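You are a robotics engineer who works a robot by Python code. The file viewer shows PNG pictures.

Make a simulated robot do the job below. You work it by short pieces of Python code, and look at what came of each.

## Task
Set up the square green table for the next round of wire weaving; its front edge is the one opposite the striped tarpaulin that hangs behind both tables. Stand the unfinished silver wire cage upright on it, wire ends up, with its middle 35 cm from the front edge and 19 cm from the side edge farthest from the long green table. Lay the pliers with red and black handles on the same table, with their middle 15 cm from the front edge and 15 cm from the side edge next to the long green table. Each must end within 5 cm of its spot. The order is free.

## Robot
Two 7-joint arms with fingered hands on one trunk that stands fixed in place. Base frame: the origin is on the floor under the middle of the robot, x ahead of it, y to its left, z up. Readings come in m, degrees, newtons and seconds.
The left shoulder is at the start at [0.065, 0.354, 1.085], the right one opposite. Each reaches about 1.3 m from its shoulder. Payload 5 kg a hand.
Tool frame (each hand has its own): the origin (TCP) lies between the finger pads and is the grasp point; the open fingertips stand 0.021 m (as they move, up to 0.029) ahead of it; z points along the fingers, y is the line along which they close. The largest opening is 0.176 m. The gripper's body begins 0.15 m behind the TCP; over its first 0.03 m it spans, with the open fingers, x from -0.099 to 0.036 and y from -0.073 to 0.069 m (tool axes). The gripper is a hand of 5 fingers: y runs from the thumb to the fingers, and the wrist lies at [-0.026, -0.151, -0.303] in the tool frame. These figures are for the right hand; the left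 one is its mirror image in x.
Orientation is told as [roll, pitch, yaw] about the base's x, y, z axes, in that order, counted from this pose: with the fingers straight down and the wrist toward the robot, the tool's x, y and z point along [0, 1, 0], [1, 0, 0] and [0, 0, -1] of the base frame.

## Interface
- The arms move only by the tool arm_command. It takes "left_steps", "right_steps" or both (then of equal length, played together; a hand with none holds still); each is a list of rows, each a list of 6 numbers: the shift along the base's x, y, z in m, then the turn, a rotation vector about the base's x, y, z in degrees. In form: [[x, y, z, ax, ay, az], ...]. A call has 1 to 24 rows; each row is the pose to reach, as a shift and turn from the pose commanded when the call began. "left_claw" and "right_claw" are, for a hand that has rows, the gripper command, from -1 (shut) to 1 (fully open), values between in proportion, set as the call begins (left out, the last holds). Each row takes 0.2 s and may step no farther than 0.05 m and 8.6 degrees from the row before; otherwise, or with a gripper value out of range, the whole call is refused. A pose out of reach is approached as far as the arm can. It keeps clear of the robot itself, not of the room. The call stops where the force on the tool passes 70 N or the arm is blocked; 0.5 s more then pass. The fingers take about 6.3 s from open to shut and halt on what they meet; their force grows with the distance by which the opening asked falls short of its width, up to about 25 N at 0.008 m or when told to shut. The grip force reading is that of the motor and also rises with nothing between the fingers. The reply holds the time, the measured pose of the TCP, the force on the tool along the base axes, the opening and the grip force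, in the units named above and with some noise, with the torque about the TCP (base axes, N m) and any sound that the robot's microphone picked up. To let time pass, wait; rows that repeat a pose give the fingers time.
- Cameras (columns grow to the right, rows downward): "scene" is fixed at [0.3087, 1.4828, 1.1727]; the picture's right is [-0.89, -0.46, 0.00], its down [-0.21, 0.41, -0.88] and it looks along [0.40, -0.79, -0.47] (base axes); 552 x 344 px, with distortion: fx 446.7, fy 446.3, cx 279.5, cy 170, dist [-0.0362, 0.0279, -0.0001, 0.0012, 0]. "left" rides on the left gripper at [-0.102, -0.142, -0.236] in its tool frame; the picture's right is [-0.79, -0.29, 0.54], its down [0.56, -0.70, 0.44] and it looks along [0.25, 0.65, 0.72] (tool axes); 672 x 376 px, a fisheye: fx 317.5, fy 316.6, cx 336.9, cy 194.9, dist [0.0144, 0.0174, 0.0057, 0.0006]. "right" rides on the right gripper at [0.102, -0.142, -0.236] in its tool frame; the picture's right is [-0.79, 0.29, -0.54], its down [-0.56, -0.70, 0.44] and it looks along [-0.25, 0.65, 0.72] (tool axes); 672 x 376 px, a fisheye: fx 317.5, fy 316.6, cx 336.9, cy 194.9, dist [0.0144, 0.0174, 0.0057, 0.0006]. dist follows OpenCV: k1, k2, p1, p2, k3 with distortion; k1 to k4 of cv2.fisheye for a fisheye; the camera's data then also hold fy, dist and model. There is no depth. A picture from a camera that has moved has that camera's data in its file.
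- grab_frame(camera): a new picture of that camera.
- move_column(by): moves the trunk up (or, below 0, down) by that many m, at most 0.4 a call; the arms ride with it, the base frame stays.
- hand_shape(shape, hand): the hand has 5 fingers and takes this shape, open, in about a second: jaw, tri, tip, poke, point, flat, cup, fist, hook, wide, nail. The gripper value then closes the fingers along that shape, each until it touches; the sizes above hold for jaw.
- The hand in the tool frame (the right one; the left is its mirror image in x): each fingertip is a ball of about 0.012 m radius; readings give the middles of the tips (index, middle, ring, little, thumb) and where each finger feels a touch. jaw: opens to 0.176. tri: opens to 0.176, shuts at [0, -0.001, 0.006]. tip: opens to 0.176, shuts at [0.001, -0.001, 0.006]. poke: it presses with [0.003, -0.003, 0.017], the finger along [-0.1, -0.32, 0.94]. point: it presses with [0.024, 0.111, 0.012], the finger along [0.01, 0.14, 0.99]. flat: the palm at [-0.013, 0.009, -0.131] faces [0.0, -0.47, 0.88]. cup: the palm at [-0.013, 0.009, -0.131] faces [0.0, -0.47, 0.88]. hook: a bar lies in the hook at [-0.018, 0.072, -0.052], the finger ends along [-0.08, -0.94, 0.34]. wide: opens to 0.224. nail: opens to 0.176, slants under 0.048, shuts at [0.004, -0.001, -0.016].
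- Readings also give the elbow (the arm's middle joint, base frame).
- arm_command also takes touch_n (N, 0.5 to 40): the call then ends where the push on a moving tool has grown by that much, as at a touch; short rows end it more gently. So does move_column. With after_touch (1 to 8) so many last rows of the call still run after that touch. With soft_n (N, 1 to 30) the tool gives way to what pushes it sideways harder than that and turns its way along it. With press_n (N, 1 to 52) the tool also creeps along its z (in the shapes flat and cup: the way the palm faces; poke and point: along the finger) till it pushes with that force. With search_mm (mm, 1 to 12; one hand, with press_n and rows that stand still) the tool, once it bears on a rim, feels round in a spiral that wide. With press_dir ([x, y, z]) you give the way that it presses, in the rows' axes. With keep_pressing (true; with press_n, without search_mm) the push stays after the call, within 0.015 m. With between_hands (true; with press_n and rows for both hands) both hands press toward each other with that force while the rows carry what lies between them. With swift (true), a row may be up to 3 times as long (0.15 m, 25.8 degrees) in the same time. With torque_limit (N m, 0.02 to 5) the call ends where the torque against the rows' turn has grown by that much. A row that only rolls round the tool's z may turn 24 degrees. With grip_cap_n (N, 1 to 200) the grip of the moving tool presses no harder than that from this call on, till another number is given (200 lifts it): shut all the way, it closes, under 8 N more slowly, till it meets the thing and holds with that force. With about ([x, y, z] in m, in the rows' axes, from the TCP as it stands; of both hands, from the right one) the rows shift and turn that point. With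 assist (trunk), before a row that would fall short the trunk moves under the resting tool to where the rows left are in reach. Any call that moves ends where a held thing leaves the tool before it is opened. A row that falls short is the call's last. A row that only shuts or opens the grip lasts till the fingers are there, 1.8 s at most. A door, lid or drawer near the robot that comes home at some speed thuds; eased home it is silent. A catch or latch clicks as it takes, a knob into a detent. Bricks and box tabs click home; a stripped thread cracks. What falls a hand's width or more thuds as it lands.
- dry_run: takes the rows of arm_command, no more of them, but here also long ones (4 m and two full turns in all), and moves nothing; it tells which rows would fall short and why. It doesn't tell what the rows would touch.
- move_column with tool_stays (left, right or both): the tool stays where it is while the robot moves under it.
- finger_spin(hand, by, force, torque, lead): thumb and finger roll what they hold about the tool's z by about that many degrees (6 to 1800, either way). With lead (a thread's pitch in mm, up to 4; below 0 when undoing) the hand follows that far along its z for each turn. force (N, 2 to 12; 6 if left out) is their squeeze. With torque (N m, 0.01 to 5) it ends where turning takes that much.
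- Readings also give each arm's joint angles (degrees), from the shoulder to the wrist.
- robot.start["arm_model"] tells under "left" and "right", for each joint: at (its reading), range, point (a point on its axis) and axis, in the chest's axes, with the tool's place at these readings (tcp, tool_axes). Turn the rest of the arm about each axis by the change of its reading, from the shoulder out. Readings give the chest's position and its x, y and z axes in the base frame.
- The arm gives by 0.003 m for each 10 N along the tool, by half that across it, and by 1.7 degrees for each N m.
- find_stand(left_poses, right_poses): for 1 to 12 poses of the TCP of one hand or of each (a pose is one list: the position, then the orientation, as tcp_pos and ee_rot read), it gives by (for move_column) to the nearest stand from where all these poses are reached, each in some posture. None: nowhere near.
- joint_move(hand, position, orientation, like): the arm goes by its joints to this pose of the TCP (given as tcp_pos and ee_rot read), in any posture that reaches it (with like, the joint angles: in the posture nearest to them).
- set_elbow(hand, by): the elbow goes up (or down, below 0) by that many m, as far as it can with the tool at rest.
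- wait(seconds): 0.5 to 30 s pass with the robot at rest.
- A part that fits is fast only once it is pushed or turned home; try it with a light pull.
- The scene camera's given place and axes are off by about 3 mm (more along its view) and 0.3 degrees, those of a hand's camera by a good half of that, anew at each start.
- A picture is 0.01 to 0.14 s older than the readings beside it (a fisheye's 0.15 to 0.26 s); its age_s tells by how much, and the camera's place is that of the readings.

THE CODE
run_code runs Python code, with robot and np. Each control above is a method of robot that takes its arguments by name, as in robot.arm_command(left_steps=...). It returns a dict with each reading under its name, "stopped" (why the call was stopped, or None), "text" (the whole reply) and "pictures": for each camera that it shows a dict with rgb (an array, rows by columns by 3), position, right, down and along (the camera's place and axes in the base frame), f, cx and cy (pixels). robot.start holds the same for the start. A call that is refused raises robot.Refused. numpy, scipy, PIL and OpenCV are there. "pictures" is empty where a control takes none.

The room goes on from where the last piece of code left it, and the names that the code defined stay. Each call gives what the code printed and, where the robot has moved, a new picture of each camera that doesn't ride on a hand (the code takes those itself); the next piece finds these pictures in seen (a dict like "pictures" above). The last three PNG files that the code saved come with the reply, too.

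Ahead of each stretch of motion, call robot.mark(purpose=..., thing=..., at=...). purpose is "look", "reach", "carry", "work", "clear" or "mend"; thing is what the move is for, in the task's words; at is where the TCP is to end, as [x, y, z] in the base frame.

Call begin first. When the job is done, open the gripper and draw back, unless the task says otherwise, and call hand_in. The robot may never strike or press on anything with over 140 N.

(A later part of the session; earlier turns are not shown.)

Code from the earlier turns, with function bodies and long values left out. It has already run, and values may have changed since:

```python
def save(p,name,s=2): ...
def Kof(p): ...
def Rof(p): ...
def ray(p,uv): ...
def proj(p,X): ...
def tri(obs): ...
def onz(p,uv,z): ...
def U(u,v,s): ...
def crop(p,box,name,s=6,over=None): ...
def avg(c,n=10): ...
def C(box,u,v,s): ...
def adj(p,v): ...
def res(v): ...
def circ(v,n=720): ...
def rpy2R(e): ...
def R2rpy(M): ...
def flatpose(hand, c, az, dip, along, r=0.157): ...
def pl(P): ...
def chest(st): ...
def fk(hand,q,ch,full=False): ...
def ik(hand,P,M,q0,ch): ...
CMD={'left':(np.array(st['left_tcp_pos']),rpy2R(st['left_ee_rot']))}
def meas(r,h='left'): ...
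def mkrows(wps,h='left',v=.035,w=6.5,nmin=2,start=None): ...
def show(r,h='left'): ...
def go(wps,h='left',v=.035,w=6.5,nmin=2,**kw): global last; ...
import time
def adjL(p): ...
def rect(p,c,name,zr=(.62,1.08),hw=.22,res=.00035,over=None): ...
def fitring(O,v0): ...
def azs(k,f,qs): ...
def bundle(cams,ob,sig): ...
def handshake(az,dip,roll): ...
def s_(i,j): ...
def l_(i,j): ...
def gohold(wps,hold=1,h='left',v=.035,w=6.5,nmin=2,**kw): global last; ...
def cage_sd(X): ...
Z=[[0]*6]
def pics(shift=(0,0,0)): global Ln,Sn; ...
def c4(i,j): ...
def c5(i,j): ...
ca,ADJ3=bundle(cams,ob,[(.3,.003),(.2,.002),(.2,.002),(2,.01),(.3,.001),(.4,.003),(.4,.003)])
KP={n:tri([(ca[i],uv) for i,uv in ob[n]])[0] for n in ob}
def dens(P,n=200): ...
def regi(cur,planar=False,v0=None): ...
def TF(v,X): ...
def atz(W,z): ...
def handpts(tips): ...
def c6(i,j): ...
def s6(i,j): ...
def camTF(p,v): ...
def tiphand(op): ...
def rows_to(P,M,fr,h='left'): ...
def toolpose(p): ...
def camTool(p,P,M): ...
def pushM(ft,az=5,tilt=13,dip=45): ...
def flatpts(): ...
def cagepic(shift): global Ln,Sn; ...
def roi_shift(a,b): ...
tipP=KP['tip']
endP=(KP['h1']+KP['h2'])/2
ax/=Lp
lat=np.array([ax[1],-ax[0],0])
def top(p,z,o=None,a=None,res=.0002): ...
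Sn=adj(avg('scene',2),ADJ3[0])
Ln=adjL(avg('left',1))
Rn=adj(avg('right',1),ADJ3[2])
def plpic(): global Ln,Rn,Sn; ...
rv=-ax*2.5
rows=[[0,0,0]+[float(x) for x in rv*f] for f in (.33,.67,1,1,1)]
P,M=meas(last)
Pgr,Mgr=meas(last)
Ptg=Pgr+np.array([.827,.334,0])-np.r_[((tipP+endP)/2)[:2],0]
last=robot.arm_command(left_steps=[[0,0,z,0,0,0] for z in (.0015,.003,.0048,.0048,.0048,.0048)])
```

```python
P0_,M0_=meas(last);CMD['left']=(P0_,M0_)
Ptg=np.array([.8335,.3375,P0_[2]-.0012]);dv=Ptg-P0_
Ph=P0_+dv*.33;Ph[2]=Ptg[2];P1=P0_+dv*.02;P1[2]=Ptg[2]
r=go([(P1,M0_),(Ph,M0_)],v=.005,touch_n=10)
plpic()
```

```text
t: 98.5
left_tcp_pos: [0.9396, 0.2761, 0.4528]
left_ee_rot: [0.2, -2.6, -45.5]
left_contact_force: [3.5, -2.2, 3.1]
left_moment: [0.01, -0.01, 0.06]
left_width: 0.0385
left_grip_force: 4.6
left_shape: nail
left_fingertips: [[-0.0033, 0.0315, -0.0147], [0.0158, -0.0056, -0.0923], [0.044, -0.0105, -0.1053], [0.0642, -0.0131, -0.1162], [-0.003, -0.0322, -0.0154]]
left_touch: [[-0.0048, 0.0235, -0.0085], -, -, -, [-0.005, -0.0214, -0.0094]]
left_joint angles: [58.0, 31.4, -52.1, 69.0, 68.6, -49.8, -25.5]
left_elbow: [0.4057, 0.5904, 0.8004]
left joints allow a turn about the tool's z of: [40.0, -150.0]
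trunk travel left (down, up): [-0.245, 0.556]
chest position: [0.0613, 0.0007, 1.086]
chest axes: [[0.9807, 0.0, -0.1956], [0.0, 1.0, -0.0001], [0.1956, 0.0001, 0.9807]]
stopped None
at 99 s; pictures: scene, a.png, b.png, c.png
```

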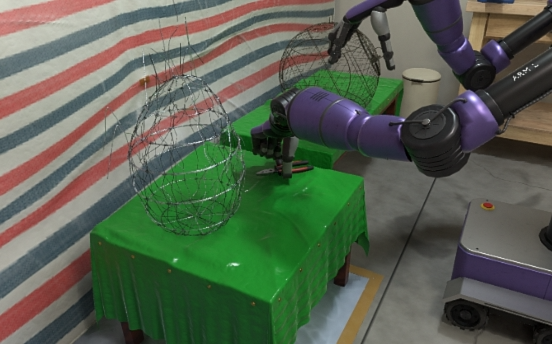

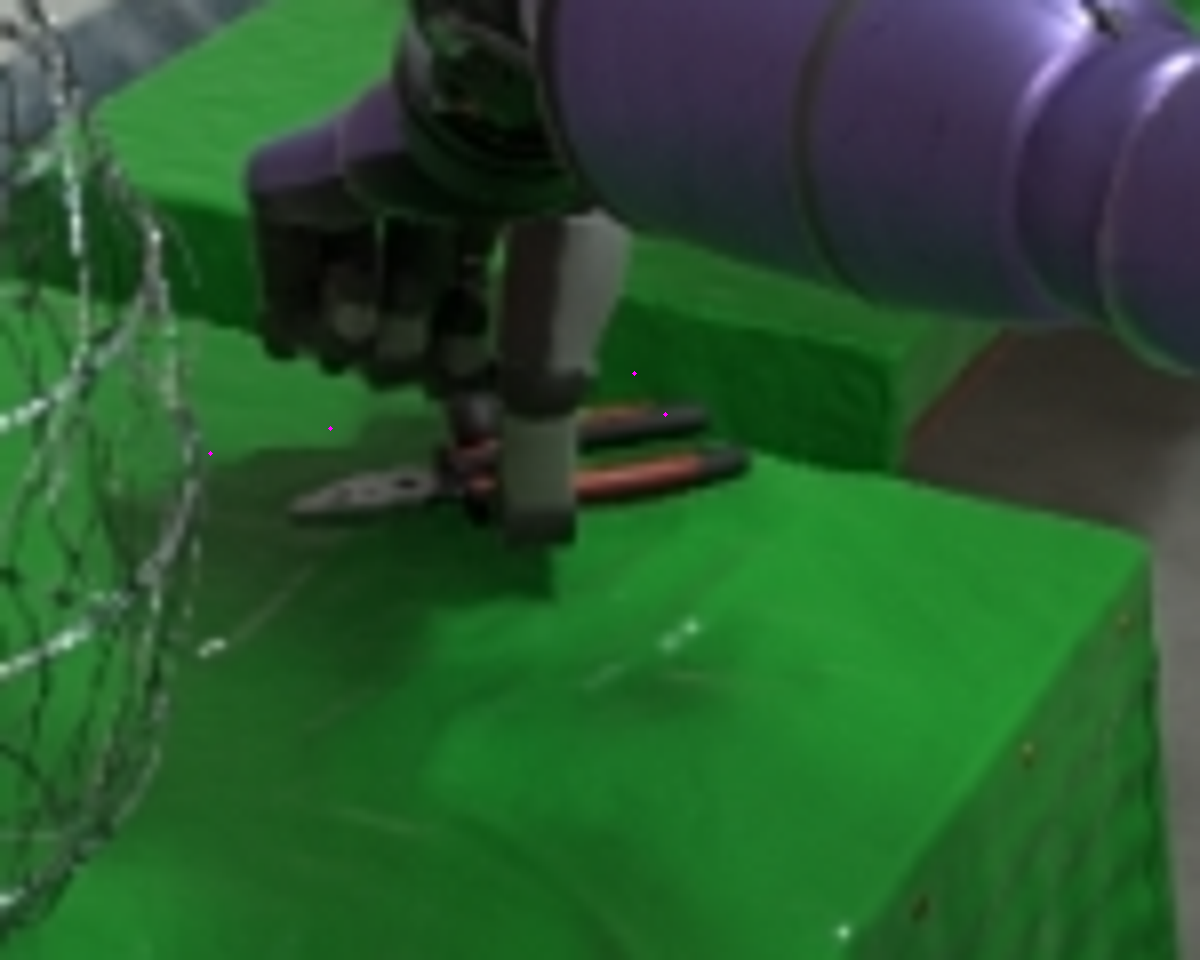

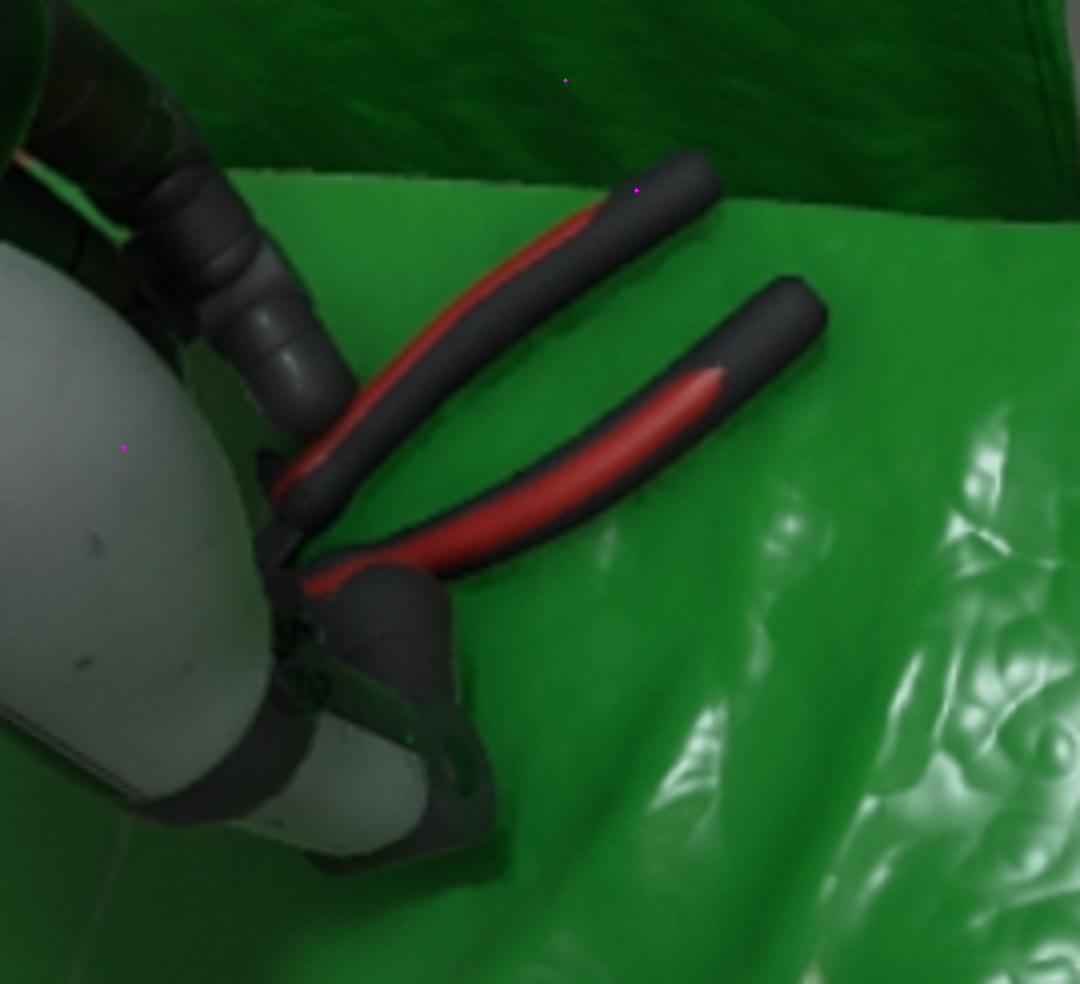

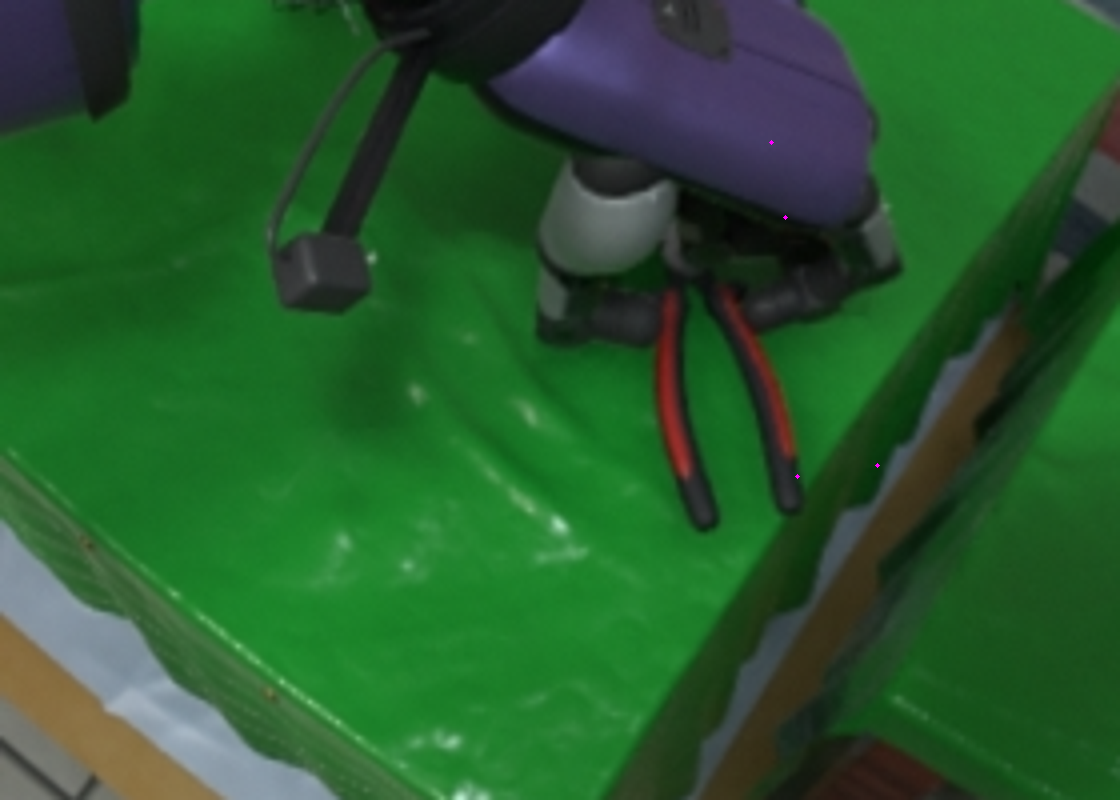

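```python
Ptg=np.array([.8335,.3395,Ptg[2]-.0005])
r=go([(Ptg,M0_)],v=.0056,touch_n=10)
plpic()
```

```text
t: 103.9
left_tcp_pos: [0.8339, 0.3408, 0.4537]
left_ee_rot: [0.0, -2.9, -45.4]
left_contact_force: [3.2, -3.3, 2.9]
left_moment: [-0.05, -0.02, 0.04]
left_width: 0.0388
left_grip_force: 5.4
left_shape: nail
left_fingertips: [[-0.0033, 0.0315, -0.0147], [0.0147, -0.006, -0.0911], [0.044, -0.0105, -0.1053], [0.0642, -0.0124, -0.115], [-0.0019, -0.0323, -0.0174]]
left_touch: [[-0.0049, 0.024, -0.0092], -, -, -, [-0.0038, -0.0222, -0.0113]]
left_joint angles: [48.9, 44.8, -50.5, 87.3, 68.3, -47.7, -19.6]
left_elbow: [0.3152, 0.6813, 0.8046]
left joints allow a turn about the tool's z of: [110.0, -220.0]
trunk travel left (down, up): [-0.245, 0.556]
chest position: [0.0613, 0.0006, 1.086]
chest axes: [[0.9807, 0.0, -0.1956], [0.0, 1.0, 0.0], [0.1956, 0.0, 0.9807]]
stopped None
at 104 s; pictures: scene, a.png, b.png, c.png
```

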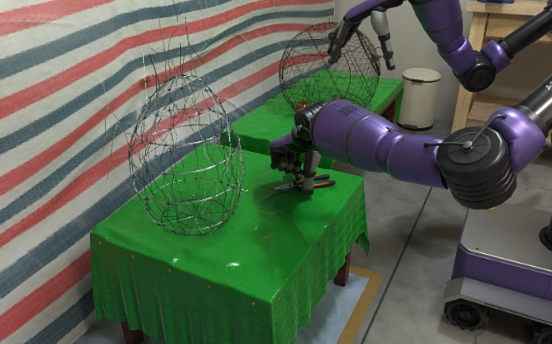

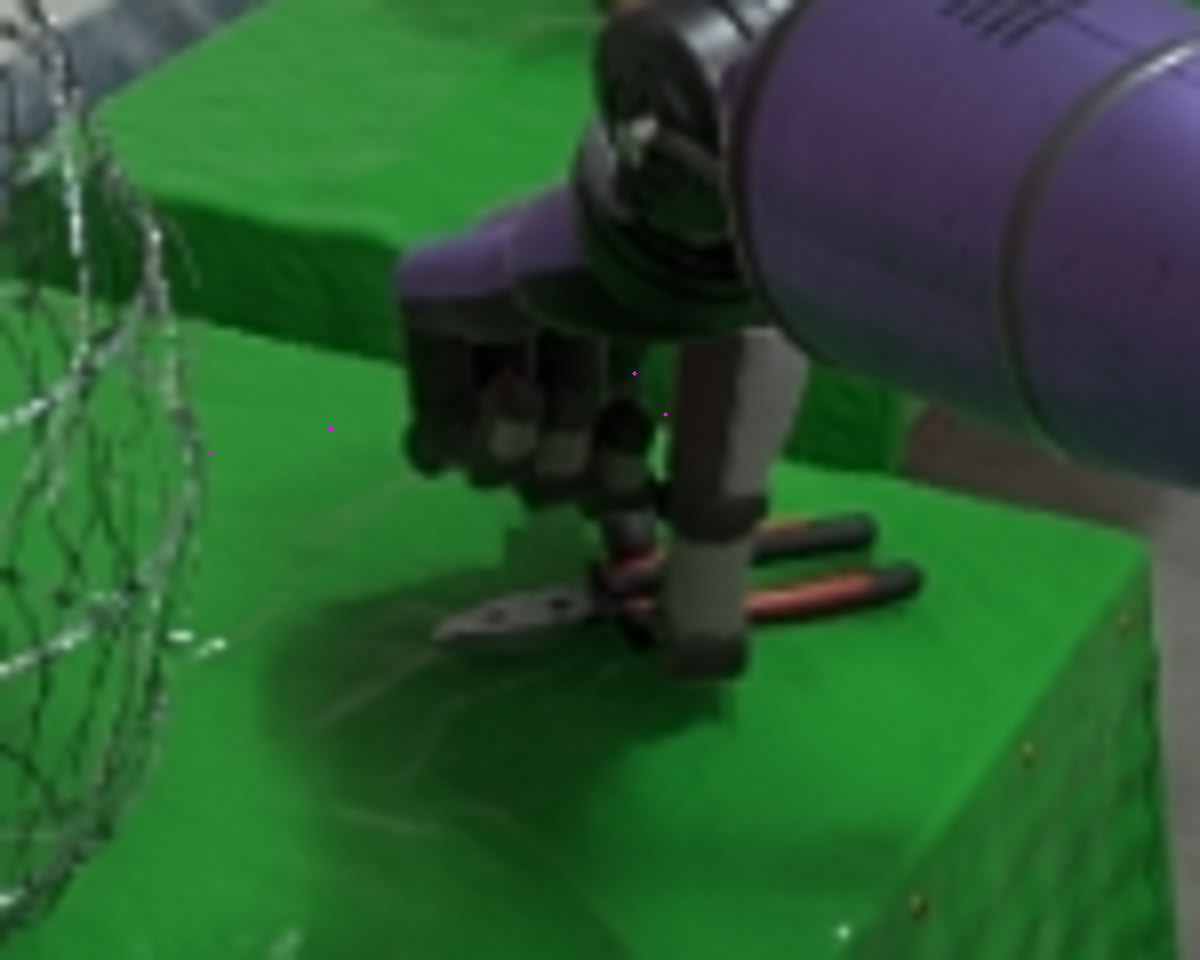

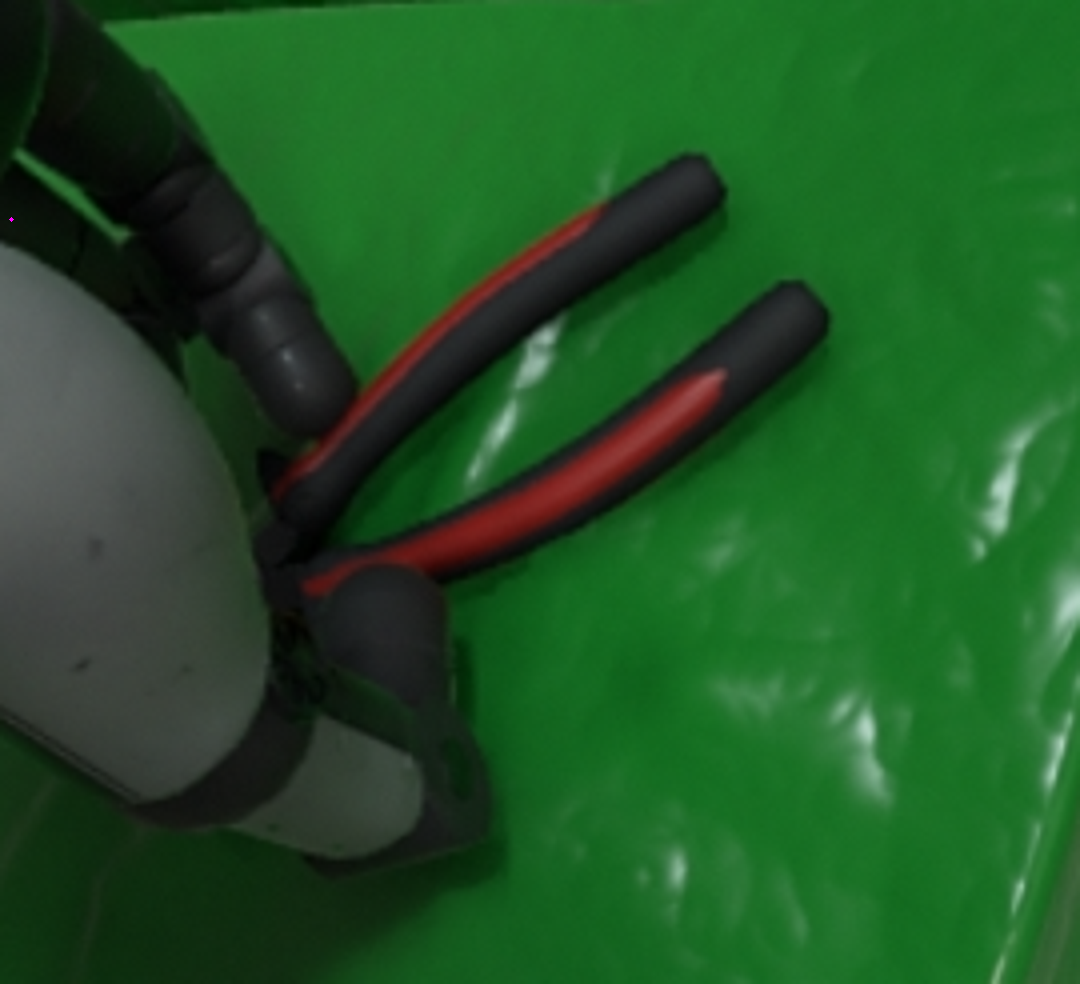

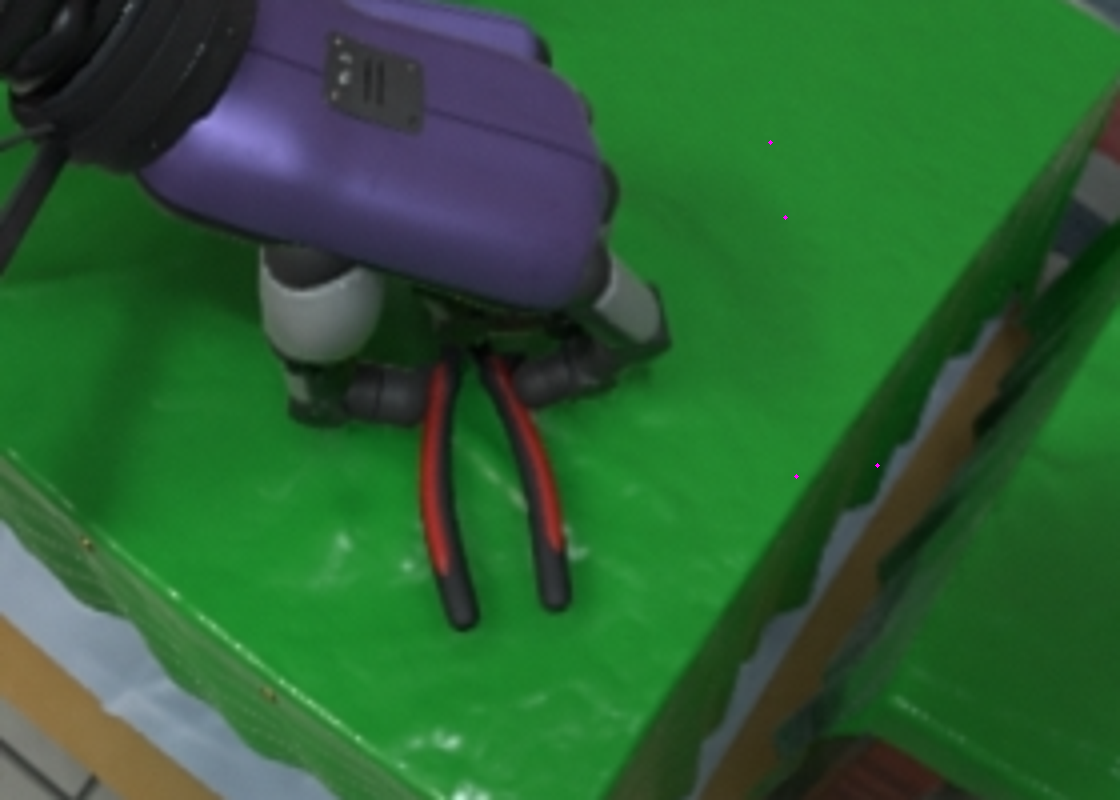

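```python
bs=(220,110)
h1,e1=tri([(Sn,C(bs,920,578,8)),(Rn,C((0,90),465,627,4))]);h2,e2=tri([(Sn,C(bs,876,526,8)),(Rn,C((0,90),557,608,4))])
tp=onz(Sn,C(bs,433,636,8),.462);mid=(tp+(h1+h2)/2)/2;print(h1,e1,h2,e2,tp,mid)
if np.linalg.norm(mid[:2]-[.827,.334])<.02:
    Pend=np.array([.73,.375,.63]);dv=Pend-CMD['left'][0]
    robot.mark(purpose='clear',thing='pliers with red and black handles',at=[float(x) for x in Pend])
    zs=[.002,.009,.019,.032,.048,.066,.085,.104,.122,.138,.152,.164,.174,float(dv[2])]
    fs=[0,0,0,0,.03,.09,.18,.3,.44,.58,.72,.85,.95,1]
    last=robot.arm_command(left_steps=[[float(dv[0]*f),float(dv[1]*f),z,0,0,0] for f,z in zip(fs,zs)],left_claw=1);show(last)
    time.sleep(2)
Sn=adj(avg('scene',4),ADJ3[0]);Ln=adjL(avg('left',1));Rn=adj(avg('right',2),ADJ3[2])
tg=[(circ([.827,.334,.46,.05,0,0],30),(255,0,255)),(circ([1.026,.642,.452,.05,0,0],30),(255,255,0))]
crop(Sn,(0,0,552,344),'a.png',3,tg);crop(Rn,(0,0,672,376),'b.png',2,tg);crop(Ln,(0,0,672,376),'c.png',2,tg)
```

```text
[0.7442 0.2736 0.4601] [0.0, 0.1] [0.7754 0.2443 0.4624] [0.0, 0.1] [0.8963 0.4096 0.462 ] [0.8281 0.3343 0.4616]
t: 107.2
left_tcp_pos: [0.7293, 0.3759, 0.6313]
left_ee_rot: [0.1, -2.6, -45.5]
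left_contact_force: [0.3, -0.5, -0.5]
left_moment: [0.0, 0.04, -0.02]
left_width: 0.166
left_grip_force: 0.1
left_shape: nail
left_fingertips: [[-0.0002, 0.0969, 0.0057], [0.0148, -0.0072, -0.0819], [0.042, -0.012, -0.0973], [0.0634, -0.0149, -0.1076], [0.0, -0.1016, 0.0037]]
left_joint angles: [49.1, 62.0, -44.4, 112.7, 72.7, -56.1, -6.3]
left_elbow: [0.2471, 0.7854, 0.8981]
left joints allow a turn about the tool's z of: [180.0, -160.0]
trunk travel left (down, up): [-0.245, 0.556]
chest position: [0.0612, 0.0007, 1.0867]
chest axes: [[0.9808, 0.0, -0.195], [0.0, 1.0, -0.0001], [0.195, 0.0001, 0.9808]]
stopped None
at 113 s; pictures: scene, a.png, b.png, c.png
```

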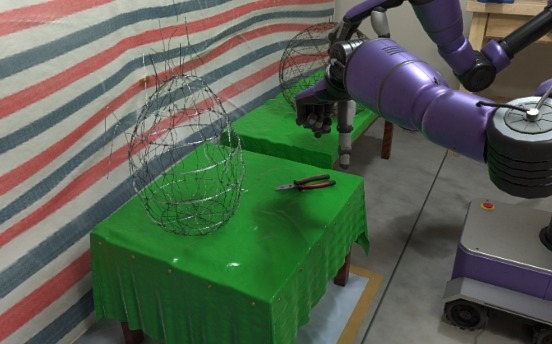

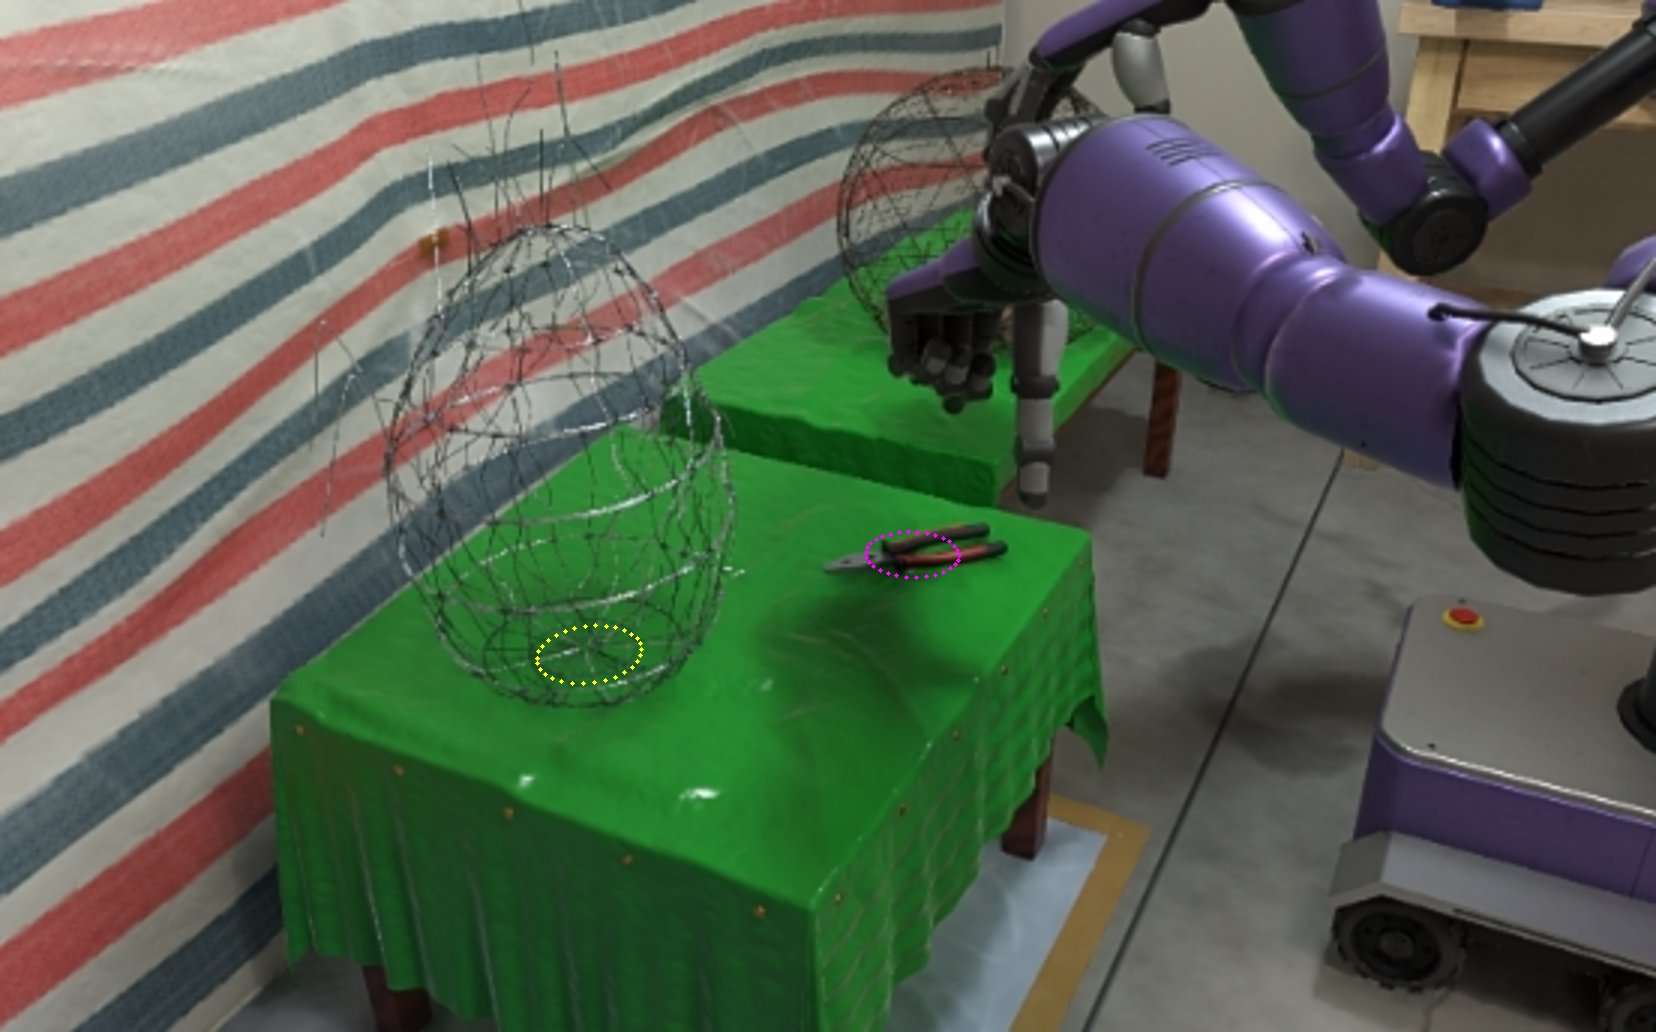

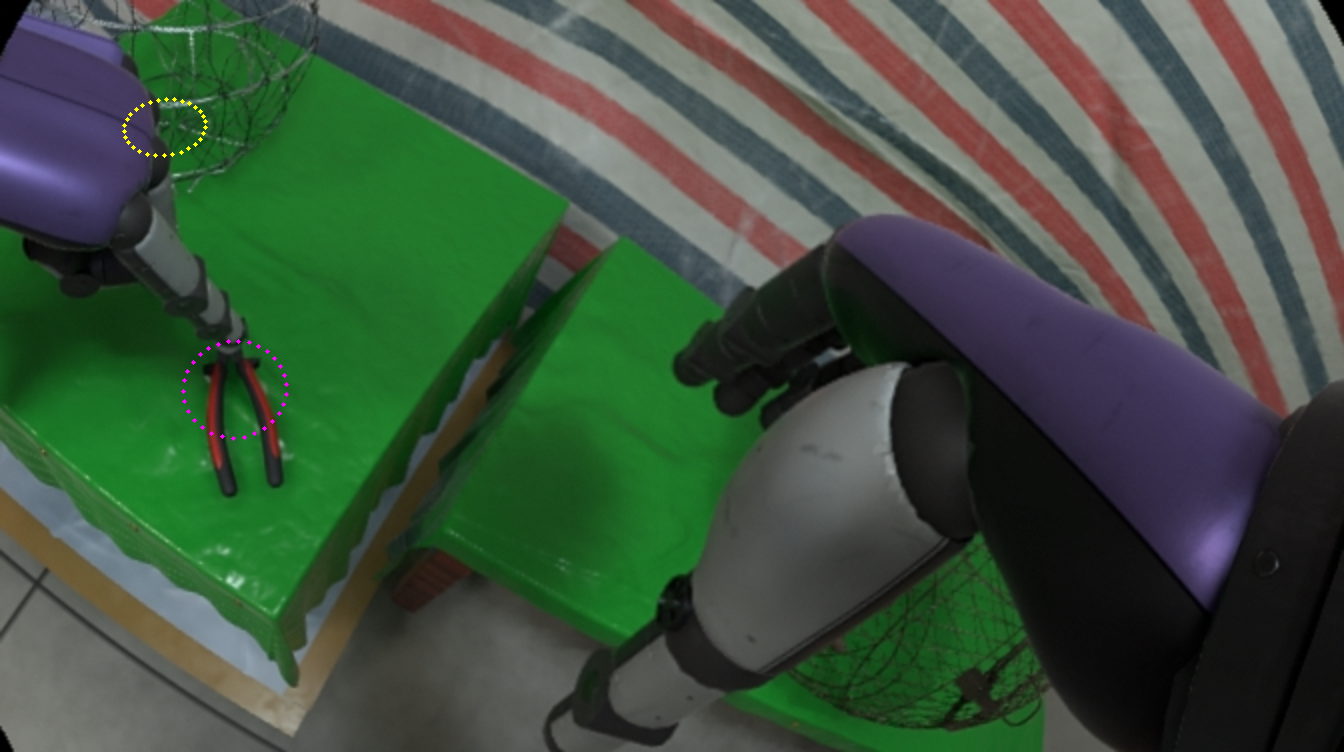

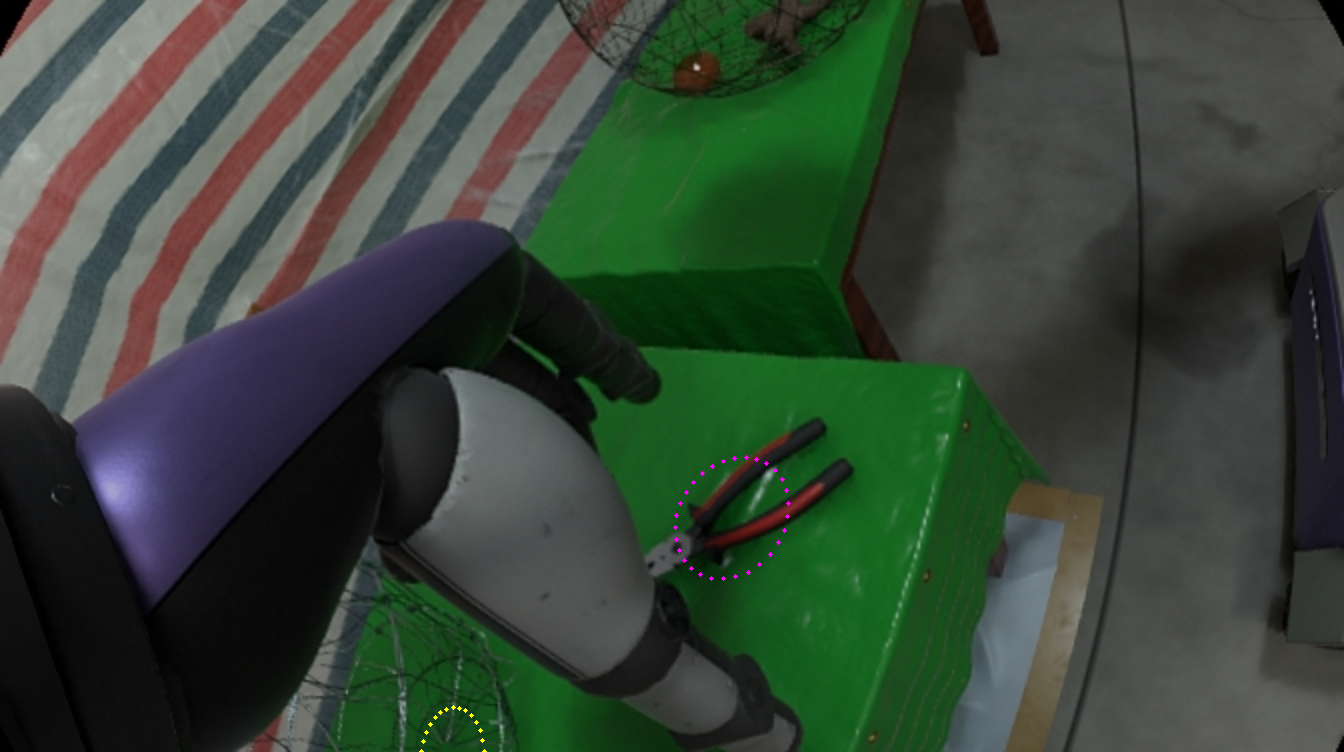

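```python
c=onz(Sn,U(588,650,3),.452)
h1=tri([(Sn,U(1006,548,3)),(Rn,U(231,495,2)),(Ln,U(850,465,2))])[0];h2=tri([(Sn,U(989,528,3)),(Rn,U(276,485,2)),(Ln,U(824,424,2))])[0]
m=(onz(Sn,U(824,569,3),.462)+(h1+h2)/2)/2
xf=(KP['FR'][0]+KP['FL'][0])/2
print('cage',c[0]-xf,KP['FL'][1]-c[1],'pliers',m[0]-xf,m[1]-KP['FR'][1],h1[2],h2[2])
```

```text
cage 0.35361360997799873 0.19356034654190668 pliers 0.14908558387662185 0.15299038002627202 0.45866247221265544 0.4615017120374102
at 113 s; pictures: none, as the robot has not moved
```

Request:
hand_in()

```text
Handed in.
```

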